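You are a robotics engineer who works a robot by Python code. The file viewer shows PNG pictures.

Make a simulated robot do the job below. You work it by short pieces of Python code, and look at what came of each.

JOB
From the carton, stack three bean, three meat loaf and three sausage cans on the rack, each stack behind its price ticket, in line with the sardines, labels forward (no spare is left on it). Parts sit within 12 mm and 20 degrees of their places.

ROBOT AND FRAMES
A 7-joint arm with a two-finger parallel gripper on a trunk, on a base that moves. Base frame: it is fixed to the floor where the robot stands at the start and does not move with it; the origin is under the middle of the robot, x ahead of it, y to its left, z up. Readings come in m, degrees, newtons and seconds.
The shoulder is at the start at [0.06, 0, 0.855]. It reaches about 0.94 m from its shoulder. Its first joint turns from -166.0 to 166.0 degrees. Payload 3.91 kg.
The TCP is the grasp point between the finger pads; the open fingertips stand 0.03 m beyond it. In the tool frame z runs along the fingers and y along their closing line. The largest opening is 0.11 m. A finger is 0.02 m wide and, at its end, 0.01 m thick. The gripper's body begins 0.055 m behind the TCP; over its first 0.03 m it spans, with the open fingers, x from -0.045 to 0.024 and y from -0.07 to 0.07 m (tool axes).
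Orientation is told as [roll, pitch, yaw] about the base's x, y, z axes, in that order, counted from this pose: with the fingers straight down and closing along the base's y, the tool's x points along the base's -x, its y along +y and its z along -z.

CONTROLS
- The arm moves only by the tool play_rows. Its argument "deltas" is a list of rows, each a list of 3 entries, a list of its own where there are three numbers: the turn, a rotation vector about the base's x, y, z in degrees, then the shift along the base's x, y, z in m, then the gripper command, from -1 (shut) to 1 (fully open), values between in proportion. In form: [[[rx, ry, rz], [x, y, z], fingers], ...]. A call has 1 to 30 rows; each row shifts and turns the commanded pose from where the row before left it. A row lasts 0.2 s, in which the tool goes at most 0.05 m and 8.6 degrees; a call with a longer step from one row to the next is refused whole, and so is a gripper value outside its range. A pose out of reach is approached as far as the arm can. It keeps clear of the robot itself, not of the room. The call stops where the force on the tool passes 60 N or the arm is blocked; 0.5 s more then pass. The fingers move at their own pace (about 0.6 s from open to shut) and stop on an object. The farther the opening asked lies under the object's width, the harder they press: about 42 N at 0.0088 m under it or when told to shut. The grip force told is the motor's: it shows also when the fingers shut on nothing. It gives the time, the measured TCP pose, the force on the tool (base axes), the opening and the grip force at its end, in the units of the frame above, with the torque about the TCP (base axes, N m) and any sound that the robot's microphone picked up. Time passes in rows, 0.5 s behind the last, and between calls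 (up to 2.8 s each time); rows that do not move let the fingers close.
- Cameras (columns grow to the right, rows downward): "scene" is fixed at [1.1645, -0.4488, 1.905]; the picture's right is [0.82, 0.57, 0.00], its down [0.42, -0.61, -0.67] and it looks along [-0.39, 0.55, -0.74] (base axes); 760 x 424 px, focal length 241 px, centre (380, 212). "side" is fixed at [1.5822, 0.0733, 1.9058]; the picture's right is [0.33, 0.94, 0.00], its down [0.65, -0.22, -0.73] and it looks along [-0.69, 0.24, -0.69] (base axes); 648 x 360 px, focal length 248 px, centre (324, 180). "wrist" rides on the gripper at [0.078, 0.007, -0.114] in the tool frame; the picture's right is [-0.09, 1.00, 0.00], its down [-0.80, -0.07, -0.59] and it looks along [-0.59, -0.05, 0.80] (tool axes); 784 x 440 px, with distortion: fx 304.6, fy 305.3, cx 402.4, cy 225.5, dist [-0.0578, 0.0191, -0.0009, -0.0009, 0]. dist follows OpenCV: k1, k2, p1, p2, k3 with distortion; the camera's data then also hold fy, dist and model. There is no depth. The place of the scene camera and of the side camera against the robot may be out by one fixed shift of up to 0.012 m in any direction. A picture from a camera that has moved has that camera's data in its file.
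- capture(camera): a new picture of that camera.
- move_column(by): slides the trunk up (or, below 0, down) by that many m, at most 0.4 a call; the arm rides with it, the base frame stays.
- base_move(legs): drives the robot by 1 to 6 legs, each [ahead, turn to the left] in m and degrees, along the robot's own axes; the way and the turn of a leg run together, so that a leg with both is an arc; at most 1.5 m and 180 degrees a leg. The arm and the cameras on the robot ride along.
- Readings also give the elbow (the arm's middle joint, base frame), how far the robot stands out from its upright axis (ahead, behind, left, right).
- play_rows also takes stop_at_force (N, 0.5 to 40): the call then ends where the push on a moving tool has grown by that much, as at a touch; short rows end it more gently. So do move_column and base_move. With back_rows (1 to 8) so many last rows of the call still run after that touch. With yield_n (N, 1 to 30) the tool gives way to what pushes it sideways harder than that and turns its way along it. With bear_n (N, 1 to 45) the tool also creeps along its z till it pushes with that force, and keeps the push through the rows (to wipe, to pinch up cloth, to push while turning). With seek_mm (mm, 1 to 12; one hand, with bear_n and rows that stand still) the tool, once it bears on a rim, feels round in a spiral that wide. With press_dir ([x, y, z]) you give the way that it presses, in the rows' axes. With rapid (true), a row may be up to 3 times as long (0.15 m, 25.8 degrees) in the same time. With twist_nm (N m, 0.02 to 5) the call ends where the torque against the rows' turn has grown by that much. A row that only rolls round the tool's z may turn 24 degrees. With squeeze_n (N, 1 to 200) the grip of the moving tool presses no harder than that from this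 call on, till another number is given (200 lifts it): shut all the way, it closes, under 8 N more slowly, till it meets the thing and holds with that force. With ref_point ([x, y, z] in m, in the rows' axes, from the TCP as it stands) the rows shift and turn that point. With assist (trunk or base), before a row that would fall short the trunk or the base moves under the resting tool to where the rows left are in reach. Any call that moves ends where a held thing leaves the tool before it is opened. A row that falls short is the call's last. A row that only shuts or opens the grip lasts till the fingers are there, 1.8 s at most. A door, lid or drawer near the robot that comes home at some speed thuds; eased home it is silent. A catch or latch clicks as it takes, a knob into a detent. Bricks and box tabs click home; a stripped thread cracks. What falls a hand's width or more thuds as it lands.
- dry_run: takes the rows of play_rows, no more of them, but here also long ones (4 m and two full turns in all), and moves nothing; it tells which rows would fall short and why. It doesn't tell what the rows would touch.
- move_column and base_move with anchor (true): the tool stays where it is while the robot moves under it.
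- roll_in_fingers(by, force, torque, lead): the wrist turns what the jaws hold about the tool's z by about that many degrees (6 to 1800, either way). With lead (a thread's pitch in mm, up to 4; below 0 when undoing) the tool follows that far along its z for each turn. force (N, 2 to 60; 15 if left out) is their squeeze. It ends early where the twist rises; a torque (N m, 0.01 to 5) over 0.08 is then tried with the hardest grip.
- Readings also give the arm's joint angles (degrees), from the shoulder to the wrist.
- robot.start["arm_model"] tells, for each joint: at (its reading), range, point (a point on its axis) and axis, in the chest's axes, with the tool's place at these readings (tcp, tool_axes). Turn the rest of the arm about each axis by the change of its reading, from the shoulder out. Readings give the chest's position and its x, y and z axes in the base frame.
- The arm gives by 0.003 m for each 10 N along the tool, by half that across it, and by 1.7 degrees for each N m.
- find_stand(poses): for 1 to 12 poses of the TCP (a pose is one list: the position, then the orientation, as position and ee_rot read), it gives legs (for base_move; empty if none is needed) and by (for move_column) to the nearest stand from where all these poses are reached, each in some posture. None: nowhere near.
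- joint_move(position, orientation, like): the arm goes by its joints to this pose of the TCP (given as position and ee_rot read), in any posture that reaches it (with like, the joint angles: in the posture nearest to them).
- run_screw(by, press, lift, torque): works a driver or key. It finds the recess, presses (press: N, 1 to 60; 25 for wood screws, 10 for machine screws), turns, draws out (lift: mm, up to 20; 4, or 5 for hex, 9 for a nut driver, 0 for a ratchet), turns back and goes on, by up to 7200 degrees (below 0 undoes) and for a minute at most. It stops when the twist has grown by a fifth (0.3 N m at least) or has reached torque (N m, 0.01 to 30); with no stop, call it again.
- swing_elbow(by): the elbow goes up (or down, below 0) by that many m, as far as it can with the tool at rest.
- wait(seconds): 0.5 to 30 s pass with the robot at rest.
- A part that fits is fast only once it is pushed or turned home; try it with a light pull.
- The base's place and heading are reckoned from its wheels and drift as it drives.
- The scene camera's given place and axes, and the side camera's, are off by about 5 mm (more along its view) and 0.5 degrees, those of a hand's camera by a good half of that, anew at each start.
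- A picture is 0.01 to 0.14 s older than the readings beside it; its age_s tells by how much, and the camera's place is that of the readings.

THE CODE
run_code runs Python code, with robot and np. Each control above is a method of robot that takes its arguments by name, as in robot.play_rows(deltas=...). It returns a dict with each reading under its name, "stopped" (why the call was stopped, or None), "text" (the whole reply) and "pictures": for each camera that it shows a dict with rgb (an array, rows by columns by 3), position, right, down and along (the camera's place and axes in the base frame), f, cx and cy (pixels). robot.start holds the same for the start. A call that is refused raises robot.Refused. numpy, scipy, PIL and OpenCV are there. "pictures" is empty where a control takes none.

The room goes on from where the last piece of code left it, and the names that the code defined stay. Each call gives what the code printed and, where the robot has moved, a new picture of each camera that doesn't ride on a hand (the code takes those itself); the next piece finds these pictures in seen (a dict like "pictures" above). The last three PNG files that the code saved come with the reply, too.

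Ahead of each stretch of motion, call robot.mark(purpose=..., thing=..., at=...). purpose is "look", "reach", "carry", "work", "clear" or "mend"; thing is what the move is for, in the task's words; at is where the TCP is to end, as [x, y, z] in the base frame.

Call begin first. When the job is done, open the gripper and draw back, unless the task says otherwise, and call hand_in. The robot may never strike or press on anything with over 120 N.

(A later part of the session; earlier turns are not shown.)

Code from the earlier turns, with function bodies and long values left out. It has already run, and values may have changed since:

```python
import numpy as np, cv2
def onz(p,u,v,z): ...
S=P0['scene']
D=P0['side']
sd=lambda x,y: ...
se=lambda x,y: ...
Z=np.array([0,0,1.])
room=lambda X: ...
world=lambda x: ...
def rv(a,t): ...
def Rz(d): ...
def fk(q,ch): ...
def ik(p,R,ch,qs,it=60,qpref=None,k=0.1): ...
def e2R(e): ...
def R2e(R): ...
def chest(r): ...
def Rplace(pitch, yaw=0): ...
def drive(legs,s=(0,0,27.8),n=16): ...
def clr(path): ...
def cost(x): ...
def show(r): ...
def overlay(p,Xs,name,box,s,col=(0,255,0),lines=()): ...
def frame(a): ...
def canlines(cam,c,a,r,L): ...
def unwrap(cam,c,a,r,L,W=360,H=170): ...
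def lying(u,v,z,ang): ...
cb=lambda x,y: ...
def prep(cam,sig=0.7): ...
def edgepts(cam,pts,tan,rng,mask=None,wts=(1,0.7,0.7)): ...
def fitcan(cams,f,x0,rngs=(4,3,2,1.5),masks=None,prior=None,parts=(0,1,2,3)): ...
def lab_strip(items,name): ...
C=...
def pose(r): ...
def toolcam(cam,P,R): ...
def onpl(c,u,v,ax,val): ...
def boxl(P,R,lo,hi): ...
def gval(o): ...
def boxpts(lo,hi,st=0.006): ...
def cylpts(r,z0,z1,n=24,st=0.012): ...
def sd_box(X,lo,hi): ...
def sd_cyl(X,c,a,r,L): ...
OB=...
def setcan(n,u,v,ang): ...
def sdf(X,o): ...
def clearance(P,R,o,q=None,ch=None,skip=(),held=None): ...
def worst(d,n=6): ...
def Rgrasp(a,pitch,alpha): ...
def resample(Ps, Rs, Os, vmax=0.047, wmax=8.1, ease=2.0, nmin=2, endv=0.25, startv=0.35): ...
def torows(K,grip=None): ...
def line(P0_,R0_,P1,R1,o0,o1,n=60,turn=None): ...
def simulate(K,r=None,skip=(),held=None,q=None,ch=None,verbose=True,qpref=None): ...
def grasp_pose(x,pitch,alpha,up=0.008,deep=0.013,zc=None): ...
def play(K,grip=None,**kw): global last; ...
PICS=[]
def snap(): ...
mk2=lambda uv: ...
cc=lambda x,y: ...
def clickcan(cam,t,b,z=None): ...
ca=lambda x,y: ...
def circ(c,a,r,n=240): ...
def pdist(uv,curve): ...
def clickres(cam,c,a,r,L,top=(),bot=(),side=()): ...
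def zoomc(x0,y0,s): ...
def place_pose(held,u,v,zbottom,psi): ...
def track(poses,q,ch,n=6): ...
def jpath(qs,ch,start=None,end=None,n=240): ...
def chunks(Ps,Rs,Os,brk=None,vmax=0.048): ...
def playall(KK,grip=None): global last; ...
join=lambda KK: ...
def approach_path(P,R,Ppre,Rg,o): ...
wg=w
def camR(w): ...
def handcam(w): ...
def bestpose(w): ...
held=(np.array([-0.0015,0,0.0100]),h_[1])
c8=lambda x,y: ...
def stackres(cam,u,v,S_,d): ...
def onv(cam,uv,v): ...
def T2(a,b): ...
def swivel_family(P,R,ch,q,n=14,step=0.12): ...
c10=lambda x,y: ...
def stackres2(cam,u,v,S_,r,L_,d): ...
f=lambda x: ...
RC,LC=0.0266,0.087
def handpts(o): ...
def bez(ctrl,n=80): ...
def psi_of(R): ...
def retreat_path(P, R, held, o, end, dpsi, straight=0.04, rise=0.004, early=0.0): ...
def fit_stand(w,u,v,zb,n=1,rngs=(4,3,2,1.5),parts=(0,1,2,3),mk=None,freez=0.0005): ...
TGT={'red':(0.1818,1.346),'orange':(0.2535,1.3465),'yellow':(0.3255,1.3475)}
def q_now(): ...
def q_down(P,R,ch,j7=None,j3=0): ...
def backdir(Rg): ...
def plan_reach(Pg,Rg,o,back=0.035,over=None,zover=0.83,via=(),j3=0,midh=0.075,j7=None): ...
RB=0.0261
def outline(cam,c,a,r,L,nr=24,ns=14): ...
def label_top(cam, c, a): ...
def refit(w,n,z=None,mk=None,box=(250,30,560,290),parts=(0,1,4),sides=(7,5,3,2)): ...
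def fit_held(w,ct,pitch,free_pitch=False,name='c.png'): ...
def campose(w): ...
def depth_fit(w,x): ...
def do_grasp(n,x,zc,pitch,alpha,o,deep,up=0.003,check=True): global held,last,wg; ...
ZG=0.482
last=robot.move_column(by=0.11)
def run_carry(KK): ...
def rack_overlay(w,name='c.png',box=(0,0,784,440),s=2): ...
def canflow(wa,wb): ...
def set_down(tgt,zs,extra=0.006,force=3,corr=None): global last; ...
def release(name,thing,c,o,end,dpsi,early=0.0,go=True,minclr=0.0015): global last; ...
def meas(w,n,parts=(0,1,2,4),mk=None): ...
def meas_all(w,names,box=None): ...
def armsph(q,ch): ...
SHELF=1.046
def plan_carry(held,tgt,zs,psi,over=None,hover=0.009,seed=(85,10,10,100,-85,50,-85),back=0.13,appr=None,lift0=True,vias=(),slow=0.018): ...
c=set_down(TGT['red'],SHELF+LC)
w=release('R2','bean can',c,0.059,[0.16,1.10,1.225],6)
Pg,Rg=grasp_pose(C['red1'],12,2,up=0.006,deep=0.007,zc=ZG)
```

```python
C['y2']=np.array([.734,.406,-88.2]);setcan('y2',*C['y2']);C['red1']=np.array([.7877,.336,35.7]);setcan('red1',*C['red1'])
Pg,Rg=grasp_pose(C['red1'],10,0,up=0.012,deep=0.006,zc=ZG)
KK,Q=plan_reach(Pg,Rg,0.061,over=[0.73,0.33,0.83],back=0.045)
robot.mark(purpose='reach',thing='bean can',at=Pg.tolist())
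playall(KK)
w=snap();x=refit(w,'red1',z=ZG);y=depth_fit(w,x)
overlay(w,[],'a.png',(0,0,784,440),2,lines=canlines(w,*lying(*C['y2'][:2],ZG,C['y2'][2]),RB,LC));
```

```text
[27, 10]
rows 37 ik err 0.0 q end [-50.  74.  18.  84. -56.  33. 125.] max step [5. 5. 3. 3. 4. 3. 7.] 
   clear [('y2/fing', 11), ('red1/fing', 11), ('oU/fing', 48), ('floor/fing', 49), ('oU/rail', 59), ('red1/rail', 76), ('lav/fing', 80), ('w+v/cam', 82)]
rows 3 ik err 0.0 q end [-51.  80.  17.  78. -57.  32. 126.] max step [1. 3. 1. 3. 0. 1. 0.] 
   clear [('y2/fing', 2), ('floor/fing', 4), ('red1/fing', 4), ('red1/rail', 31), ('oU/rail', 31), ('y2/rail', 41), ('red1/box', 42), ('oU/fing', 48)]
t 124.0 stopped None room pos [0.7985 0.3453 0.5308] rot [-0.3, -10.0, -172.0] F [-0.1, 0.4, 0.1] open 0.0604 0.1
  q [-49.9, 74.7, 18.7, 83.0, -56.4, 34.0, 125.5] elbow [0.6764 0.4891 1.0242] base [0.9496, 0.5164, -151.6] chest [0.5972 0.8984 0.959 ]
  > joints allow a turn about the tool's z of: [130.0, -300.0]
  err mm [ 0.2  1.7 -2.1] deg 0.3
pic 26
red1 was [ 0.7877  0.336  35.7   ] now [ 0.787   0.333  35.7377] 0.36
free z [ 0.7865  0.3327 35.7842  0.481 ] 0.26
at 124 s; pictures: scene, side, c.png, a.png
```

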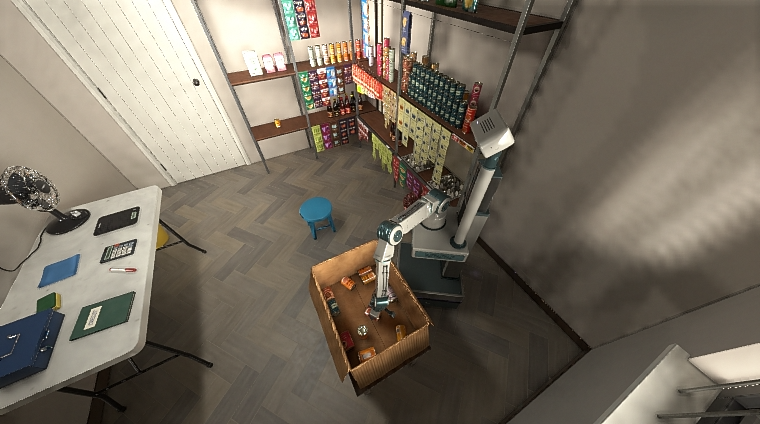

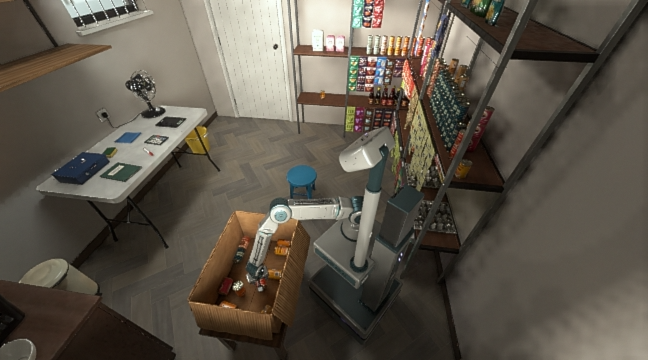

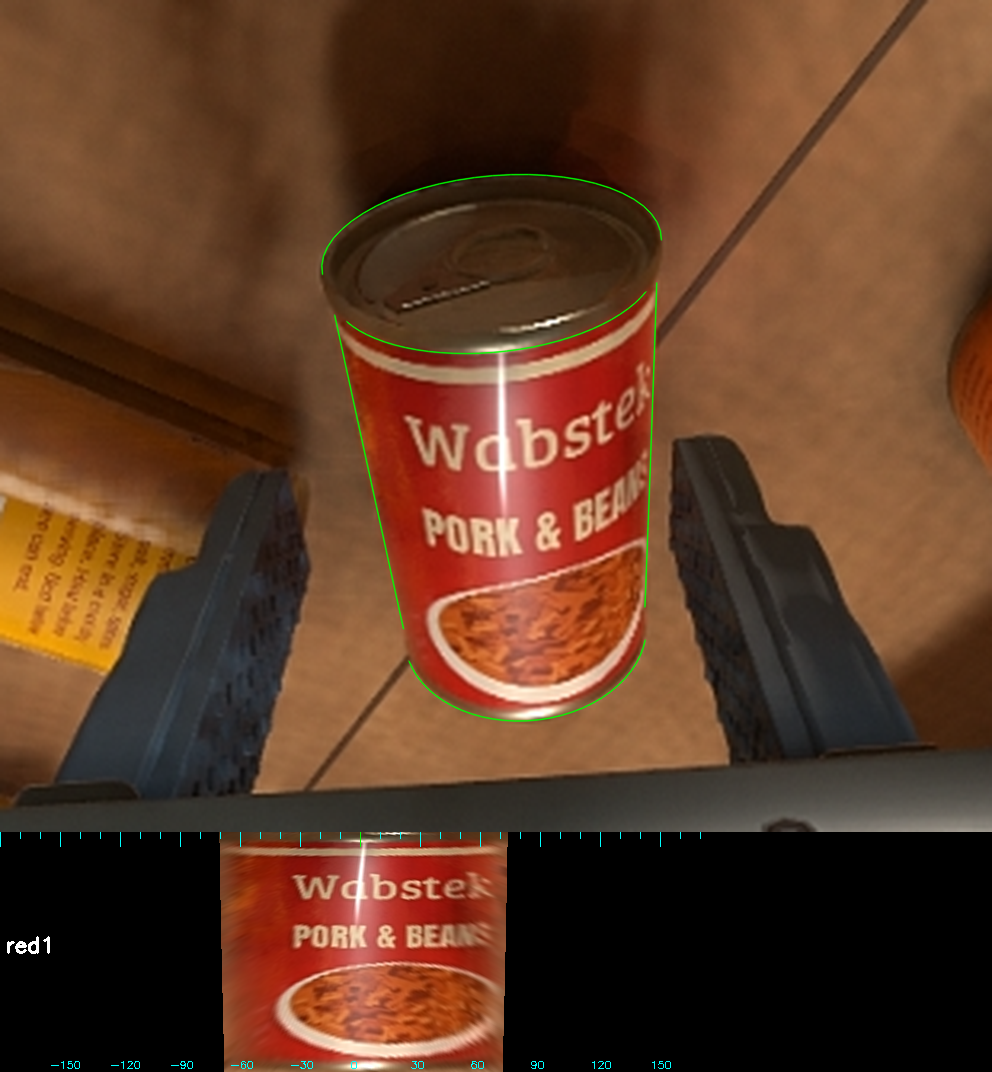

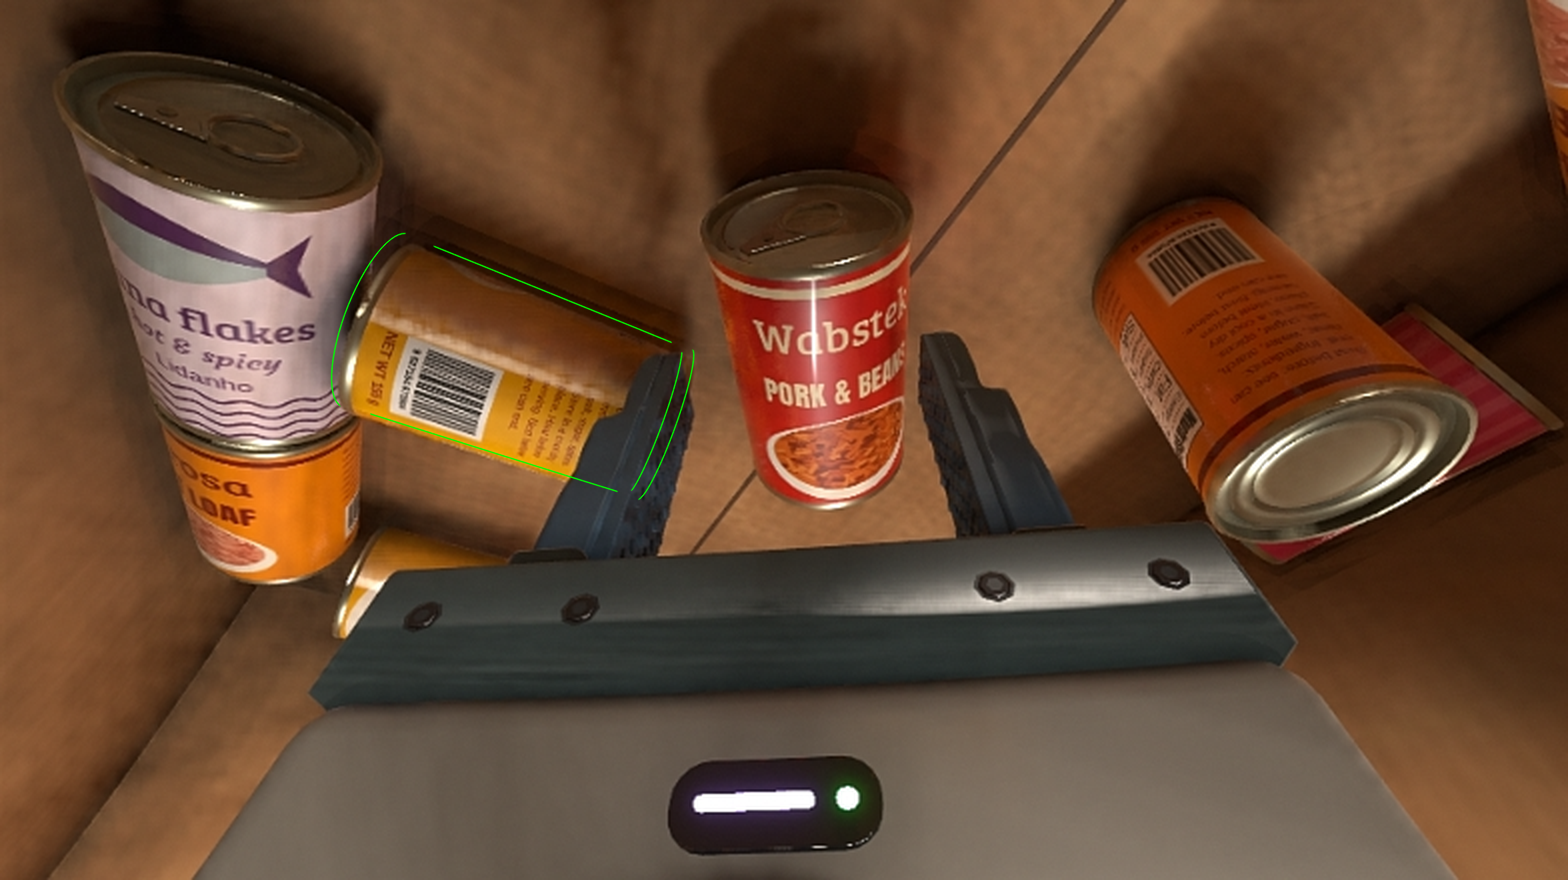

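```python
setcan('y2',.733,.403,-88.2)
do_grasp('red1',y[:3],(y[3]+ZG)/2,10,0,0.0605,0.006,up=0.0125)
setcan('y2',*C['y2'])
overlay(wg,[],'a.png',(0,0,784,440),2,lines=canlines(wg,*lying(.733,.403,ZG,-88.2),RB,LC));
```

```text
rows 5 ik err 0.0 q end [-51.  81.  18.  78. -57.  32. 125.] max step [0. 2. 0. 2. 0. 0. 0.] 
   clear [('red1/fing', 2), ('y2/fing', 2), ('floor/fing', 3), ('oU/rail', 29), ('red1/rail', 30), ('y2/rail', 41), ('red1/box', 42), ('oU/fing', 46)]
t 125.3 stopped None room pos [0.7995 0.3402 0.4899] rot [-0.4, -10.0, -172.0] F [-0.3, -0.7, -0.4] open 0.0604 0.1
  q [-50.9, 80.6, 17.6, 77.2, -56.2, 33.1, 124.5] elbow [0.6826 0.4878 0.9858] base [0.9496, 0.5164, -151.6] chest [0.5971 0.8984 0.9589]
  > joints allow a turn about the tool's z of: [120.0, -300.0]
t 126.2 stopped None room pos [0.7992 0.3402 0.4902] rot [-0.3, -10.0, -172.0] F [0.1, 0.3, 0.7] open 0.0519 42.5
  q [-50.9, 80.5, 17.5, 77.3, -56.2, 33.0, 124.6] elbow [0.6826 0.4878 0.9858] base [0.9496, 0.5164, -151.6] chest [0.5971 0.8985 0.9589]
  > mean force: [-0.04, -0.2, 0.28]
  > joints allow a turn about the tool's z of: [120.0, -300.0]
pic 27
held [-0.0128 -0.0004  0.0101 10.0467] before [-0.0119 -0.0006  0.0115] 0.29
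at 126 s; pictures: scene, side, c.png, a.png
```

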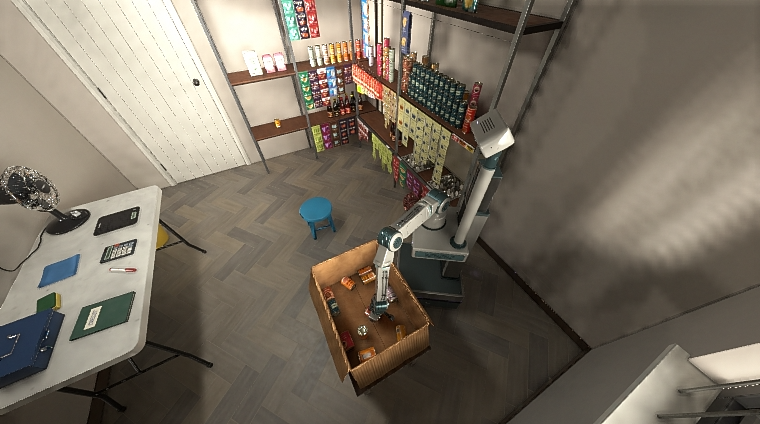

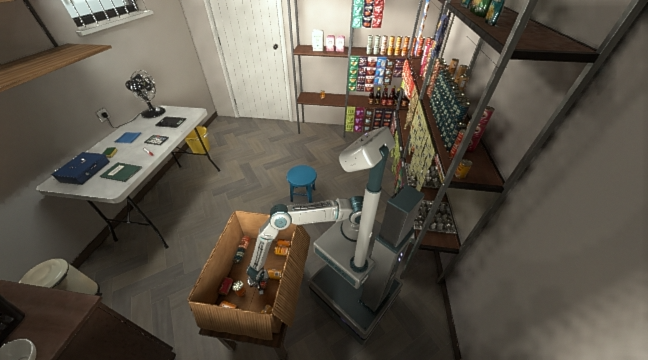

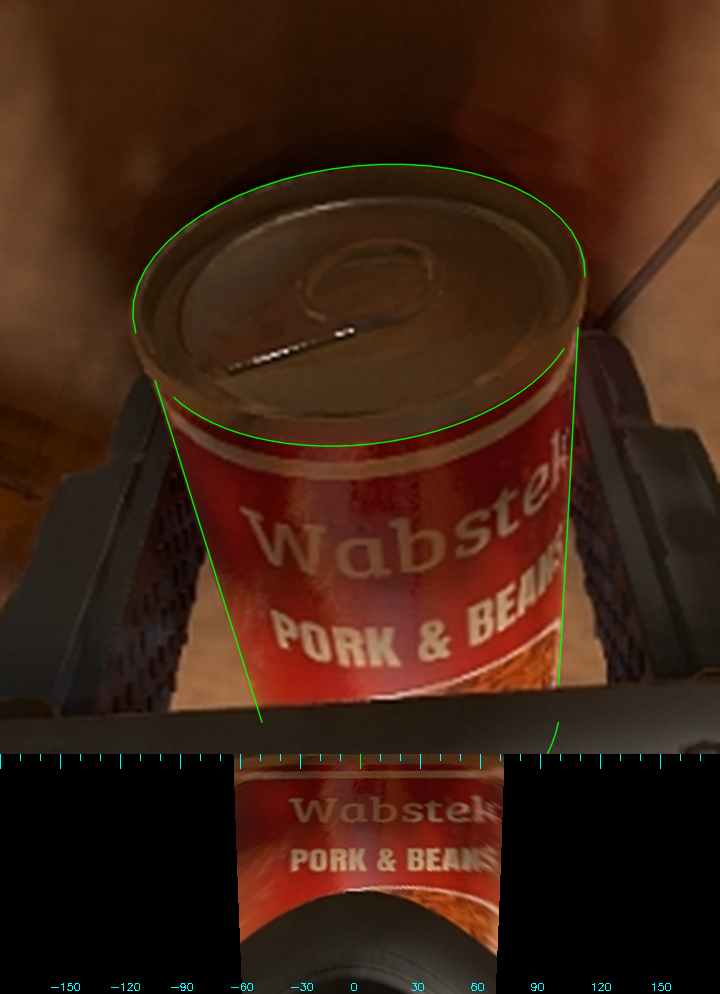

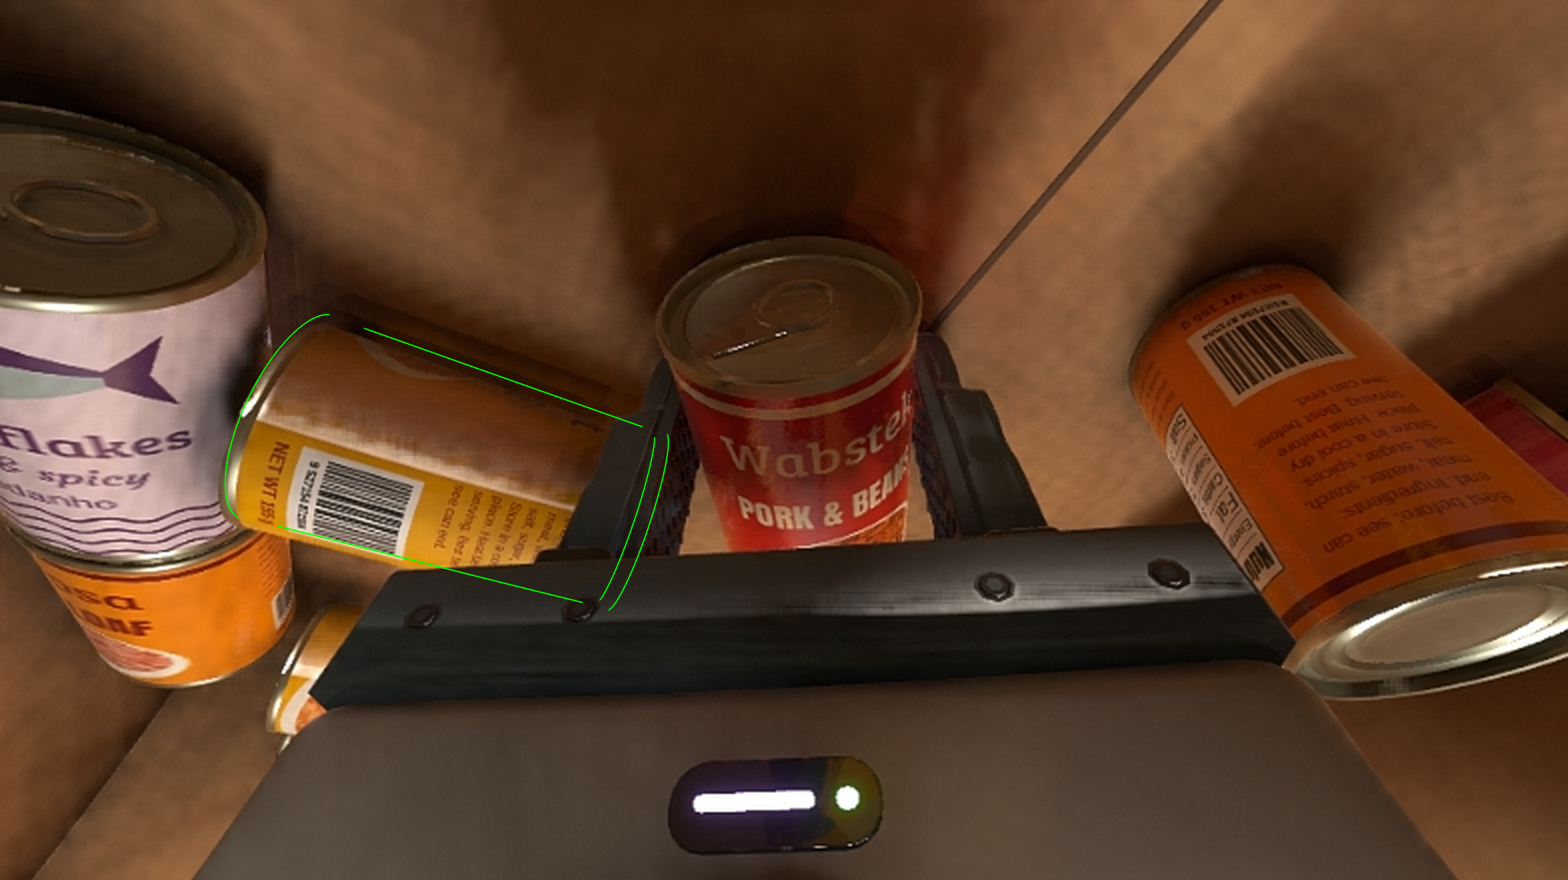

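```python
PSI=-14
robot.mark(purpose='carry',thing='bean can',at=place_pose(held,0.1825,1.3448,SHELF+2*LC,PSI)[0].tolist())
P,R=pose(last)
K=resample(*line(P,R,P+Z*0.055,R,0.052,0.052),vmax=0.025);play(K,-1)
w=snap();fl=canflow(wg,w);print(fl);fit_held(w,held[0],10,name=None,free_pitch=True)
KK,Q=plan_carry(held,(0.1825,1.3448),SHELF+2*LC,PSI,over=[0.73,0.335,0.82],lift0=False)
```

```text
t 127.7 stopped None room pos [0.8002 0.3419 0.5436] rot [-0.3, -10.0, -172.0] F [-0.1, -0.2, -1.9] open 0.0519 42.2
  q [-49.5, 72.9, 19.1, 83.8, -55.1, 34.9, 124.3] elbow [0.6761 0.4938 1.0358] base [0.9496, 0.5164, -151.6] chest [0.5972 0.8992 0.9578]
  > joints allow a turn about the tool's z of: [130.0, -300.0]
  err mm [ 1.   1.7 -1.6] deg 0.0
pic 28
[(0.0, 0.0, 0.77), (0.0, 0.0, 0.95)]
held [-0.0133 -0.0004  0.0092  8.7271] before [-0.0128 -0.0004  0.0101] 0.35
[14, 30] break at [0.487  0.3762 0.9939]
rows 44 ik err 0.0 q end [ 79.  21. -17.  72. -74.  65. -92.] max step [4. 5. 3. 3. 3. 4. 8.] 
   clear [('R2/can', 10), ('sardend/can', 21), ('y2/fing', 22), ('y2/can', 31), ('sardines/rail', 35), ('oU/fing', 51), ('R2/fing', 52), ('sardend/fing', 54)]
rows 2 ik err 0.0 q end [ 79.  21. -17.  73. -75.  65. -91.] max step [0. 0. 0. 1. 0. 0. 1.] 
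   clear [('sardines/rail', 34), ('R2/fing', 44), ('sardend/fing', 45), ('sardend/rail', 46), ('sardend/box', 51), ('R2/box', 52), ('sardines/fing', 53), ('R2/rail', 59)]
at 128 s; pictures: scene, side
```

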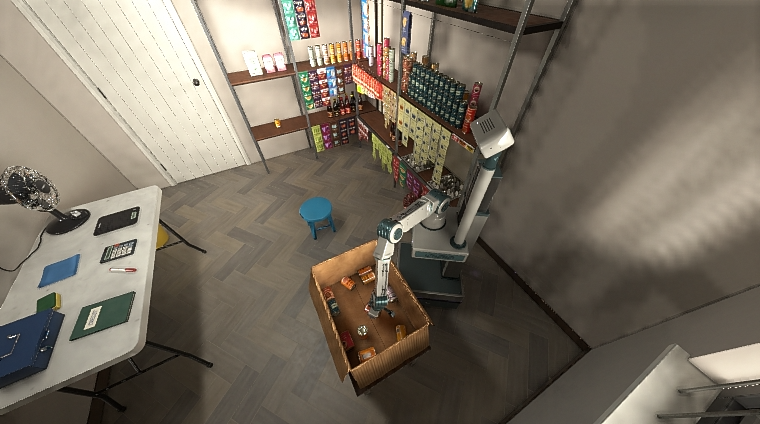

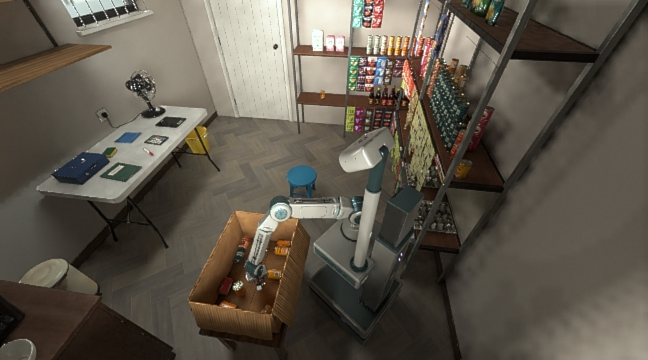

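```python
print('wire',onv(S,se(1240,166)[1:],1.25),onv(D,sd(985,272)[1:],1.25))
zw=min(onv(S,se(1240,166)[1:],1.25)[2],onv(D,sd(985,272)[1:],1.25)[2]);assert zw>1.5
w=run_carry(KK);fit_held(w,held[0],10,name=None);rack_overlay(w)
```

```text
wire [0.3606 1.25   1.6272] [0.4682 1.25   1.6236]
t 130.9 stopped None room pos [0.4849 0.3769 0.9972] rot [-23.6, -16.2, -150.1] F [0.9, 0.1, -1.3] open 0.0519 42.1
  q [-8.7, 19.7, 34.3, 101.4, -41.4, 72.0, 60.4] elbow [0.5147 0.6994 1.3055] base [0.9496, 0.5164, -151.6] chest [0.597  0.8995 0.9579]
  > joints allow a turn about the tool's z of: [120.0, -250.0]
  err mm [-2.1  0.7  3.3] deg 0.43
pic 29
[(0.25, 0.0, 0.74), (0.0, 0.25, 0.92)]
t 137.2 stopped None room pos [0.1812 1.3352 1.2851] rot [0.0, 79.8, -132.0] F [-0.1, 0.3, -1.6] open 0.0519 42.2
  q [77.4, 21.3, -18.4, 72.1, -73.1, 65.4, -92.2] elbow [0.4059 0.923  1.2985] base [0.9496, 0.5164, -151.6] chest [0.596  0.8997 0.9573]
  > joints allow a turn about the tool's z of: [270.0, -80.0]
  err mm [ 0.5 -2.1 -1.7] deg 0.25
pic 30
[(0.0, 0.5, 0.78), (0.0, 0.5, 0.91)]
can centre [0.1829 1.3433 1.2713] axis [-0.      0.0031  1.    ]
held [-0.0133 -0.0005  0.0107  9.9987] before [-0.0128 -0.0004  0.0101] 0.3
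at 137 s; pictures: scene, side, c.png
```

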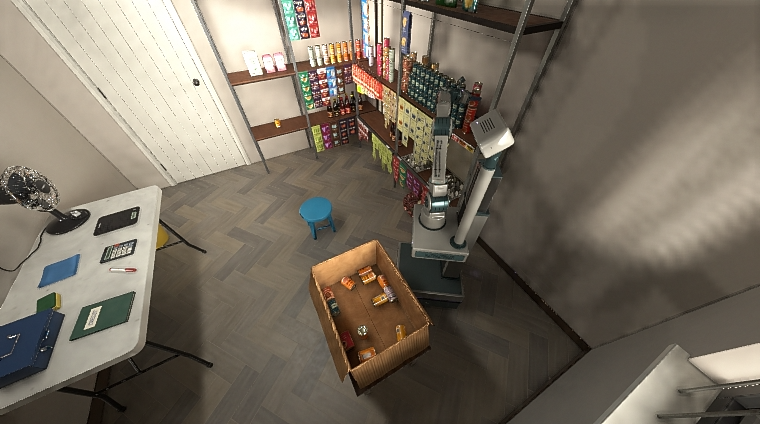

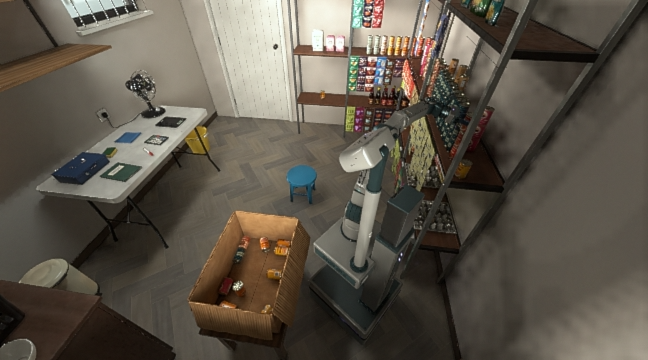

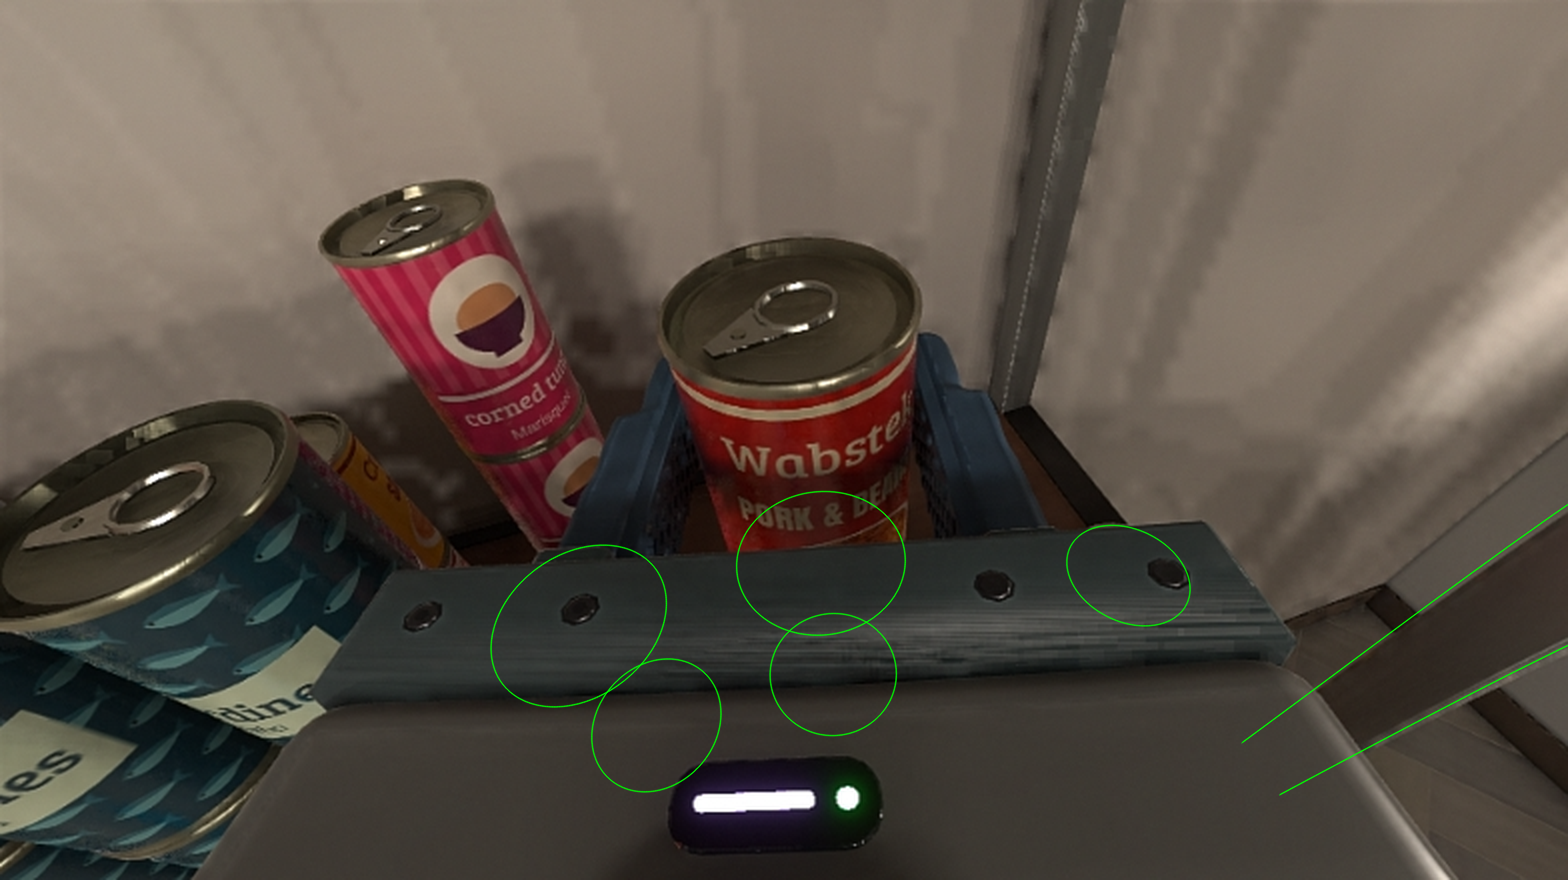

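```python
c=set_down((0.1826,1.3444),SHELF+2*LC)
assert last['stopped'] and abs(c[2]-LC/2-(SHELF+2*LC))<0.004
w=release('R3','bean can',c,0.064,[0.15,1.08,1.27],14)
meas_all(w,['R1','R2','R3','Y1'])
```

```text
correct [-0.2553  1.1428  0.    ] height 0.00783757236467264
t 138.8 stopped stopped in row 5: the force on the tool changed by as much as was asked; the commanded pose now lies on the row's line, as far along as the tool got room pos [0.1785 1.3398 1.2792] rot [-0.2, 79.7, -132.2] F [0.6, -0.4, 0.2] open 0.0519 42.0
  q [77.4, 21.7, -18.7, 72.8, -73.5, 64.9, -91.0] elbow [0.4033 0.9234 1.299 ] base [0.9496, 0.5164, -151.6] chest [0.5959 0.8996 0.9573]
  > joints allow a turn about the tool's z of: [260.0, -80.0]
  > stopped in row 5: the force on the tool changed by as much as was asked; the commanded pose now lies on the row's line, as far along as the tool got
pic 31
can centre [0.1796 1.3467 1.2655] bottom 1.222 axis [0.0016 0.0028 1.    ] [(0.0, 0.5, 0.78), (0.0, 0.5, 0.91)] [0.01, -0.07, 0.0]
rows 11 ik err 0.0 q end [ 53.   4.  -6.  95. -80.  86. -82.] max step [4. 4. 2. 5. 2. 3. 2.] 
   clear [('R3/fing', 5), ('sardines/rail', 31), ('R3/rail', 31), ('R3/box', 42), ('sardend/fing', 45), ('R2/fing', 46), ('sardines/fing', 46), ('sardend/rail', 47)]
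t 139.3 stopped None room pos [0.1787 1.3383 1.2778] rot [0.0, 79.8, -132.0] F [0.4, -0.8, -0.3] open 0.0641 0.0
  q [77.3, 21.5, -18.8, 73.1, -73.6, 64.8, -90.8] elbow [0.4079 0.9211 1.2989] base [0.9496, 0.5164, -151.6] chest [0.5959 0.8996 0.9573]
  > mean force: [0.05, -0.15, 0.34]
  > joints allow a turn about the tool's z of: [260.0, -80.0]
t 141.9 stopped None room pos [0.1526 1.0683 1.2811] rot [0.4, 79.6, -117.7] F [0.1, 0.1, 0.4] open 0.0641 0.0
  q [50.7, 3.4, -8.3, 95.5, -79.7, 85.8, -81.9] elbow [0.5021 0.8529 1.3351] base [0.9496, 0.5164, -151.6] chest [0.596  0.8995 0.9573]
  > joints allow a turn about the tool's z of: [250.0, -90.0]
  err mm [ 2.6 -4.1 -3.2] deg 0.22
pic 32
R1 [0.1811 1.3449] 0.34
R2 [0.181 1.344] 0.25
R3 [0.1782 1.3392] 0.44
Y1 [0.323  1.3517] 0.34
at 142 s; pictures: scene, side, c.png, b.png, a.png
```

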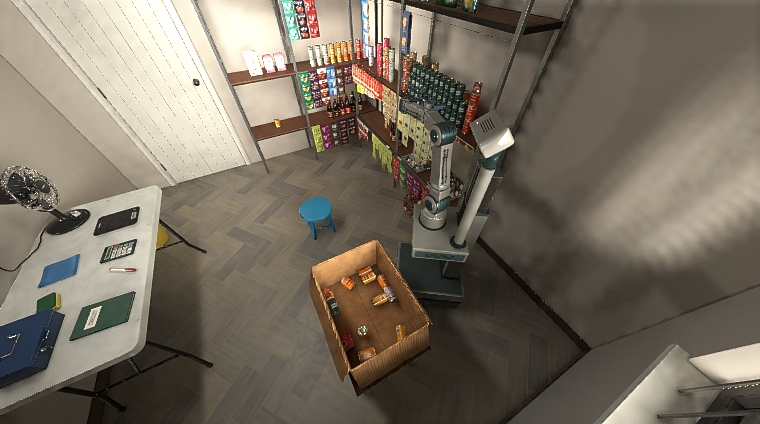

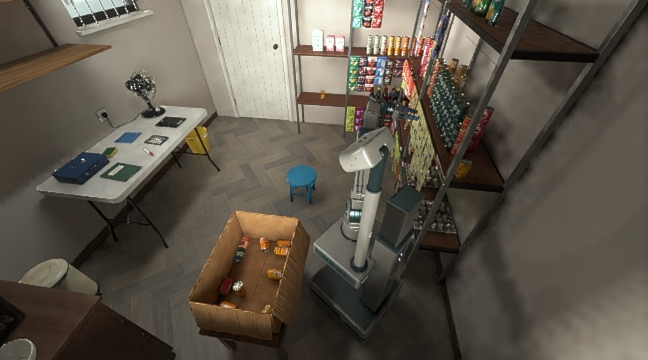

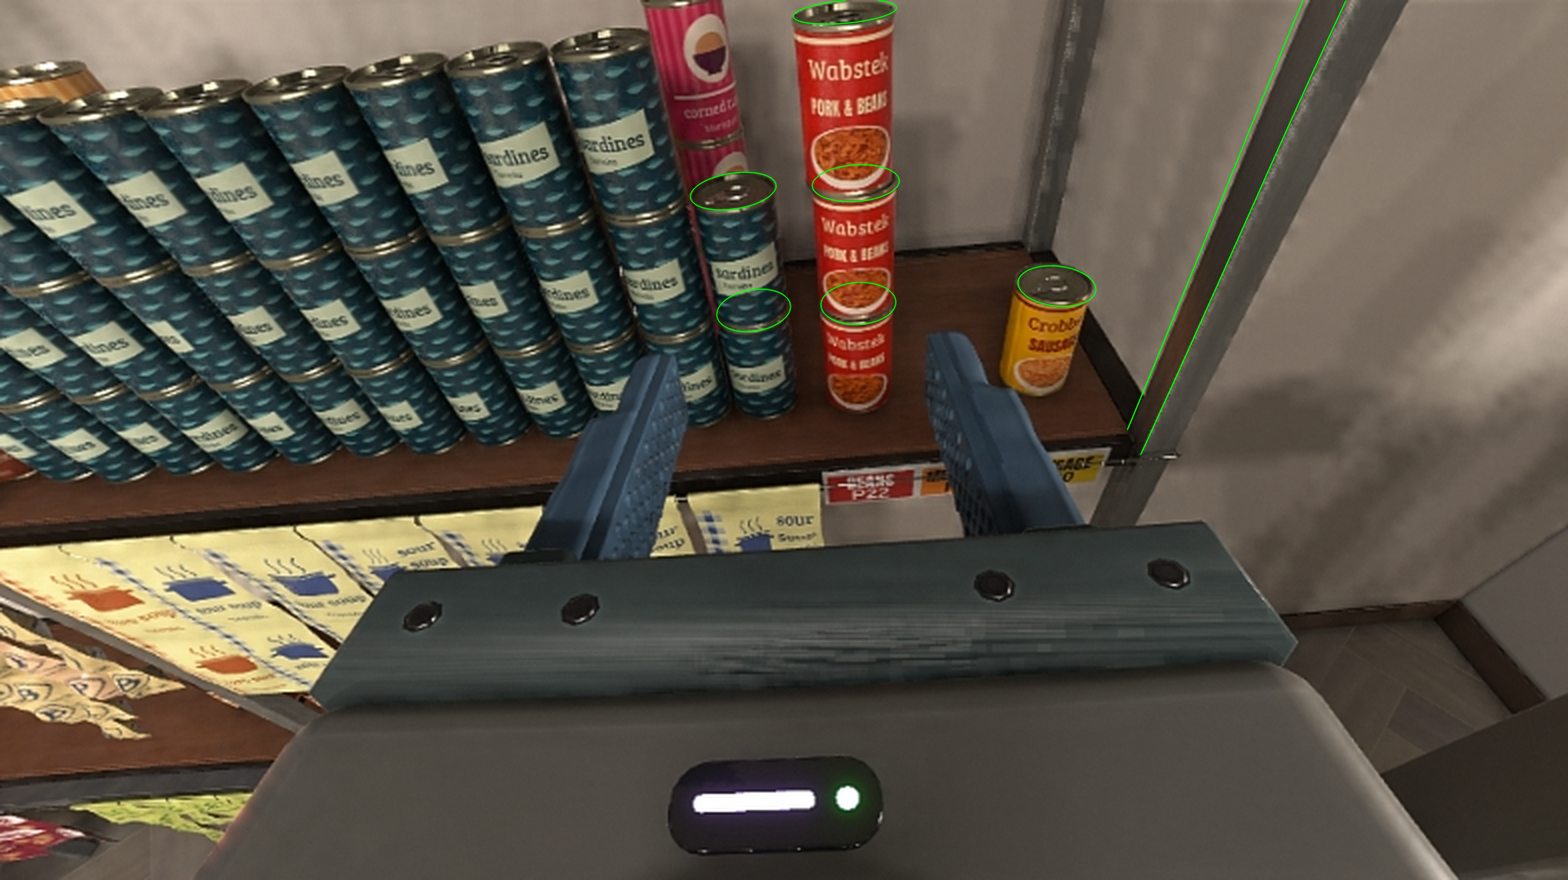

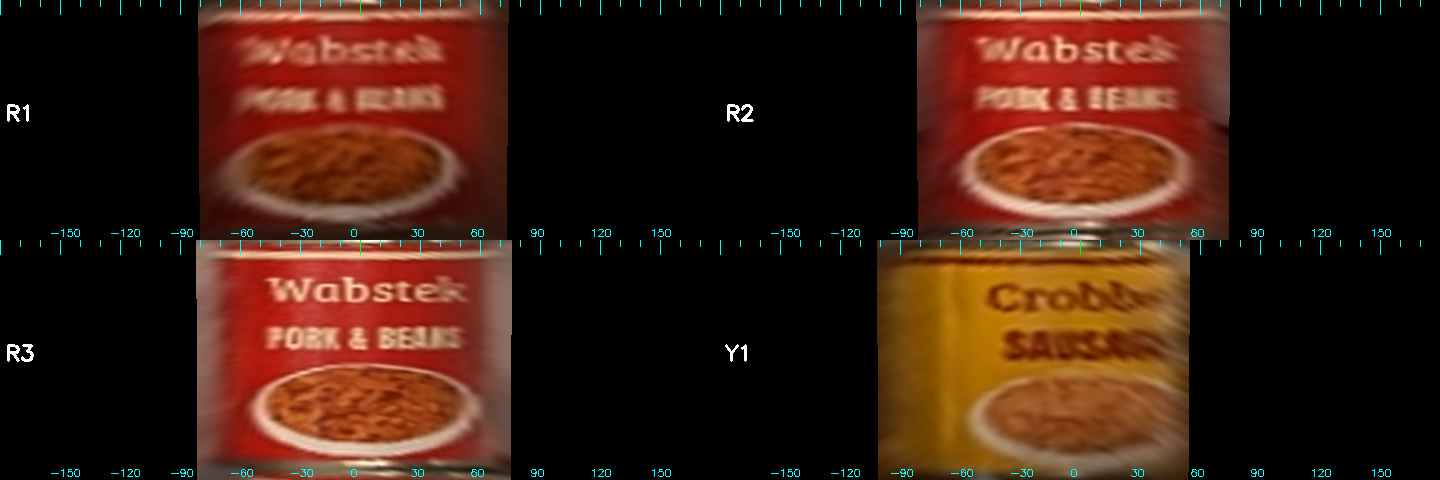

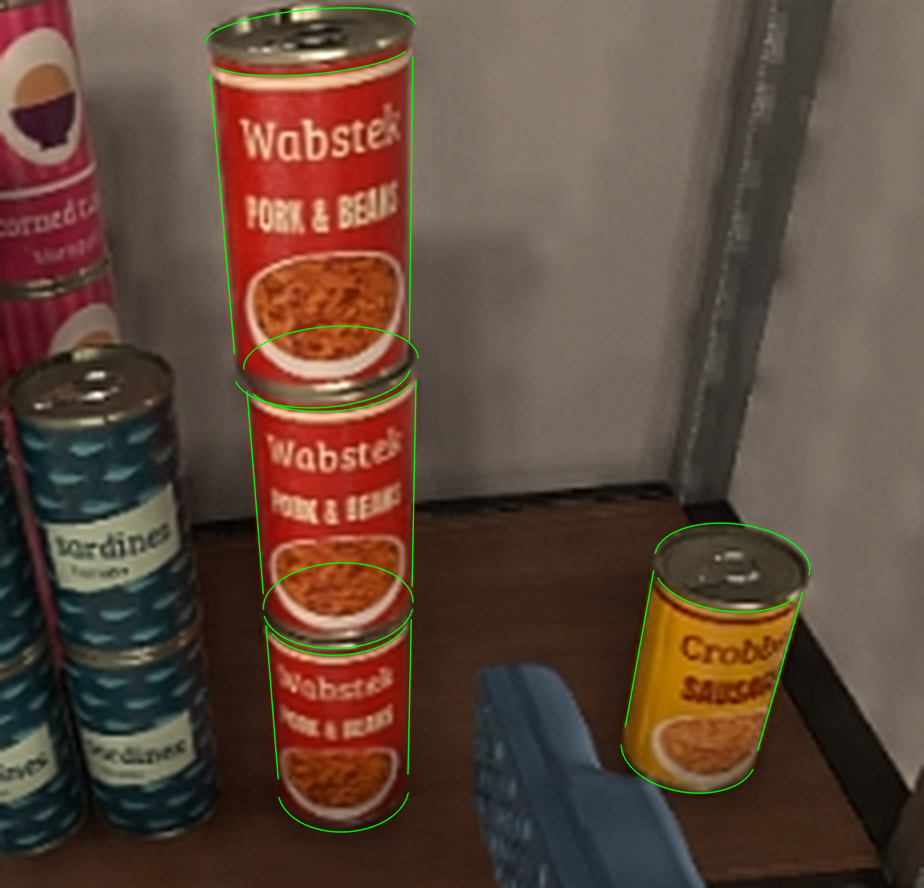

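```python
OB['R3']=('c',np.array([0.1797,1.344,SHELF+2.5*LC]),Z,RC,LC)
OB['wire']=('b',(-0.6,1.24,1.61),(0.40,1.26,1.64));OB['upper']=('b',(-1.5,1.255,1.615),(0.40,1.58,1.67))
for n,pics in (('y3',(0,4,13)),('o2',(0,4,13)),('o3',(0,1,4,26)),('o1',(13,))):
    print(n,C[n])
    for i in pics:
        x,e=fitcan([PICS[i]],lambda x:(*lying(x[0],x[1],ZG,x[2]),RB,LC),C[n],prior=np.array([.004,.004,3]),rngs=(4,3,2,1.5),parts=(0,1,4));print('  ',i,x,round(e,2))
L=[l for n in ('y3','o2','o3','o1') for l in canlines(PICS[13],*lying(*C[n][:2],ZG,C[n][2]),RB,LC)]
overlay(PICS[13],[],'a.png',(500,0,784,300),3.5,lines=L)
print('wall -u',[room(onz(PICS[4],*p,0.4548)) for p in [(695,144)]],[room(onz(PICS[0],*p,0.4548)) for p in [(644,102)]])
```

```text
y3 [  0.5762   0.4066 -89.2434]
   0 [  0.5774   0.4069 -90.8905] 0.42
   4 [  0.574    0.4073 -87.7147] 0.44
   13 [  0.5774   0.4043 -89.1609] 0.42
o2 [  0.519   0.405 -89.   ]
   0 [  0.514    0.4057 -88.4483] 0.34
   4 [  0.5202   0.4049 -89.4531] 0.38
   13 [  0.5207   0.4039 -87.8605] 0.35
o3 [0.643 0.481 0.   ]
   0 [0.6436 0.4805 0.8565] 0.31
   1 [0.6401 0.4839 0.4706] 0.22
   4 [0.6405 0.4817 0.8692] 0.18
   26 [0.6458 0.4789 0.6861] 0.28
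o1 [ 0.5467  0.274  26.8081]
   13 [ 0.5486  0.2751 24.1134] 0.26
wall -u [array([0.4879, 0.509 , 0.4548])] [array([0.4899, 0.5097, 0.4548])]
at 142 s; pictures: a.png
```

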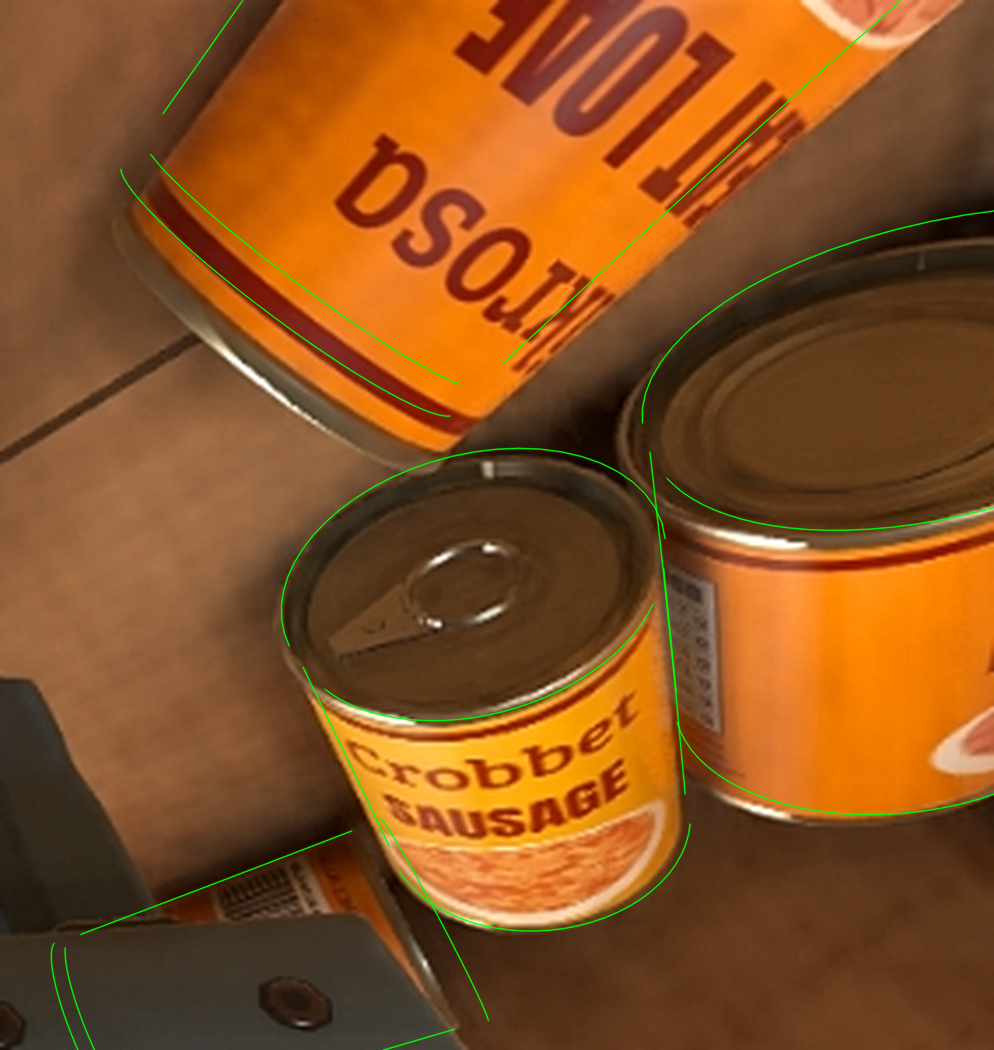

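```python
C['y3']=np.array([.575,.407,-89]);C['o2']=np.array([.519,.406,-89]);C['o3']=np.array([.642,.4815,0.6]);C['o1']=np.array([.550,.280,27])
ZC=0.4815;FLOOR=ZC-RC;OB['floor']=('b',(0.43,0.09,0.3),(1.08,0.545,FLOOR))
for n in ('y3','o2','o3','o1','y2','y4','lav'):setcan(n,*C[n])
def Rend(haz,p):
    h=world([np.cos(np.radians(haz)),np.sin(np.radians(haz)),0]);p=np.radians(p)
    z=-(Z*np.cos(p)+h*np.sin(p));x=h*np.cos(p)-Z*np.sin(p);return np.stack([x,np.cross(z,x),z],1)
def end_pose(u,v,z,haz,p,deep=0.009,side=0.0):
    R=Rend(haz,p);return world([u,v,z])-R[:,2]*deep+R[:,0]*side,R
x=C['y3'];Pg,Rg=end_pose(x[0],x[1],ZC,x[2]-90,-20,side=0.002)
KK,Q=plan_reach(Pg,Rg,0.101,over=[0.60,0.37,0.83],back=0.05)
def turn_path(c0,haz0,p0,c1,haz1,p1,lift=0.012,deep=0.009,side=0.0,o=0.086,end_h=0.004,n=80):
    t=np.linspace(0,1,n);s=np.clip((t-0.06)/0.88,0,1);s=s*s*(3-2*s)*0.5+0.5*s
    z=np.interp(t,[0,0.1,0.85,1],[0,lift,lift,end_h]);Ps=[];Rs=[]
    for a,h in zip(s,z):
        c=np.array(c0)+(np.array(c1)-c0)*a;P,R=end_pose(c[0],c[1],c[2]+h,haz0+(haz1-haz0)*a,p0+(p1-p0)*a,deep,side);Ps.append(P);Rs.append(R)
    return np.array(Ps),np.array(Rs),np.full(n,o)
Ps,Rs,Os=turn_path([*x[:2],ZC],x[2]-90,-20,[0.675,0.305,ZC],-210,28,side=0.002)
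K=resample(Ps,Rs,Os,vmax=0.025,wmax=7);hE=(Rg.T@(world([*x[:2],ZC])-Pg),np.array([0,1.,0]))
Q2=simulate(K,q=np.radians(Q[-1]),skip=('y3',),held=hE)
for k in K: print(room(k[0]).round(3),worst(clearance(*k,skip=('y3',),held=hE),4))
```

```text
[25, 9]
rows 34 ik err 0.0 q end [-30.  68.  17. 106. -80.  37. -11.] max step [3. 5. 4. 3. 5. 5. 6.] 
   clear [('y3/fing', 7), ('o3/fing', 24), ('w-u/cam', 24), ('o2/fing', 26), ('o1/fing', 31), ('w+v/fing', 36), ('w+v/rail', 39), ('w+v/arm', 40)]
rows 3 ik err 0.0 q end [-32.  75.  15. 100. -83.  35.  -8.] max step [1. 4. 1. 3. 1. 1. 1.] 
   clear [('floor/fing', 5), ('o3/fing', 7), ('y3/fing', 7), ('o2/fing', 13), ('o1/fing', 20), ('w-u/cam', 25), ('o3/rail', 27), ('w+v/fing', 37)]
rows 11 ik err 0.0 q end [-13.  84.  31.  90. -68.   4. -11.] max step [4. 1. 3. 2. 4. 6. 3.] 
   clear [('floor/can', 0), ('o2/can', 3), ('o3/can', 5), ('floor/fing', 5), ('o3/fing', 7), ('o1/can', 8), ('o1/fing', 8), ('w-u/arm', 9)]
[0.576 0.407 0.491] [('floor/can', 0), ('o2/can', 3), ('o3/can', 5), ('floor/fing', 5)]
[0.577 0.406 0.499] [('o2/can', 4), ('o3/can', 5), ('floor/can', 8), ('o3/fing', 10)]
[0.584 0.399 0.503] [('o3/fing', 7), ('o2/can', 11), ('floor/can', 12), ('o3/can', 14)]
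[0.595 0.386 0.503] [('o1/fing', 12), ('floor/can', 12), ('o3/fing', 16), ('floor/fing', 17)]
[0.606 0.375 0.503] [('o1/fing', 8), ('floor/can', 12), ('o1/can', 13), ('floor/fing', 18)]
[0.617 0.363 0.502] [('o1/can', 8), ('o1/fing', 9), ('floor/can', 12), ('floor/fing', 18)]
[0.628 0.351 0.502] [('o1/fing', 11), ('o1/can', 12), ('floor/can', 12), ('floor/fing', 17)]
[0.639 0.339 0.502] [('floor/can', 12), ('o1/fing', 14), ('o1/can', 16), ('floor/fing', 16)]
[0.65  0.328 0.501] [('floor/can', 12), ('floor/fing', 16), ('y2/can', 16), ('o1/fing', 19)]
[0.661 0.317 0.501] [('y2/fing', 9), ('floor/can', 12), ('floor/fing', 15), ('y2/can', 20)]
[0.668 0.309 0.497] [('floor/can', 9), ('floor/fing', 12), ('y2/fing', 13), ('y2/can', 25)]
[0.67  0.308 0.493] [('floor/can', 4), ('floor/fing', 7), ('y2/fing', 12), ('o1/rail', 26)]
at 142 s; pictures: none, as the robot has not moved
```

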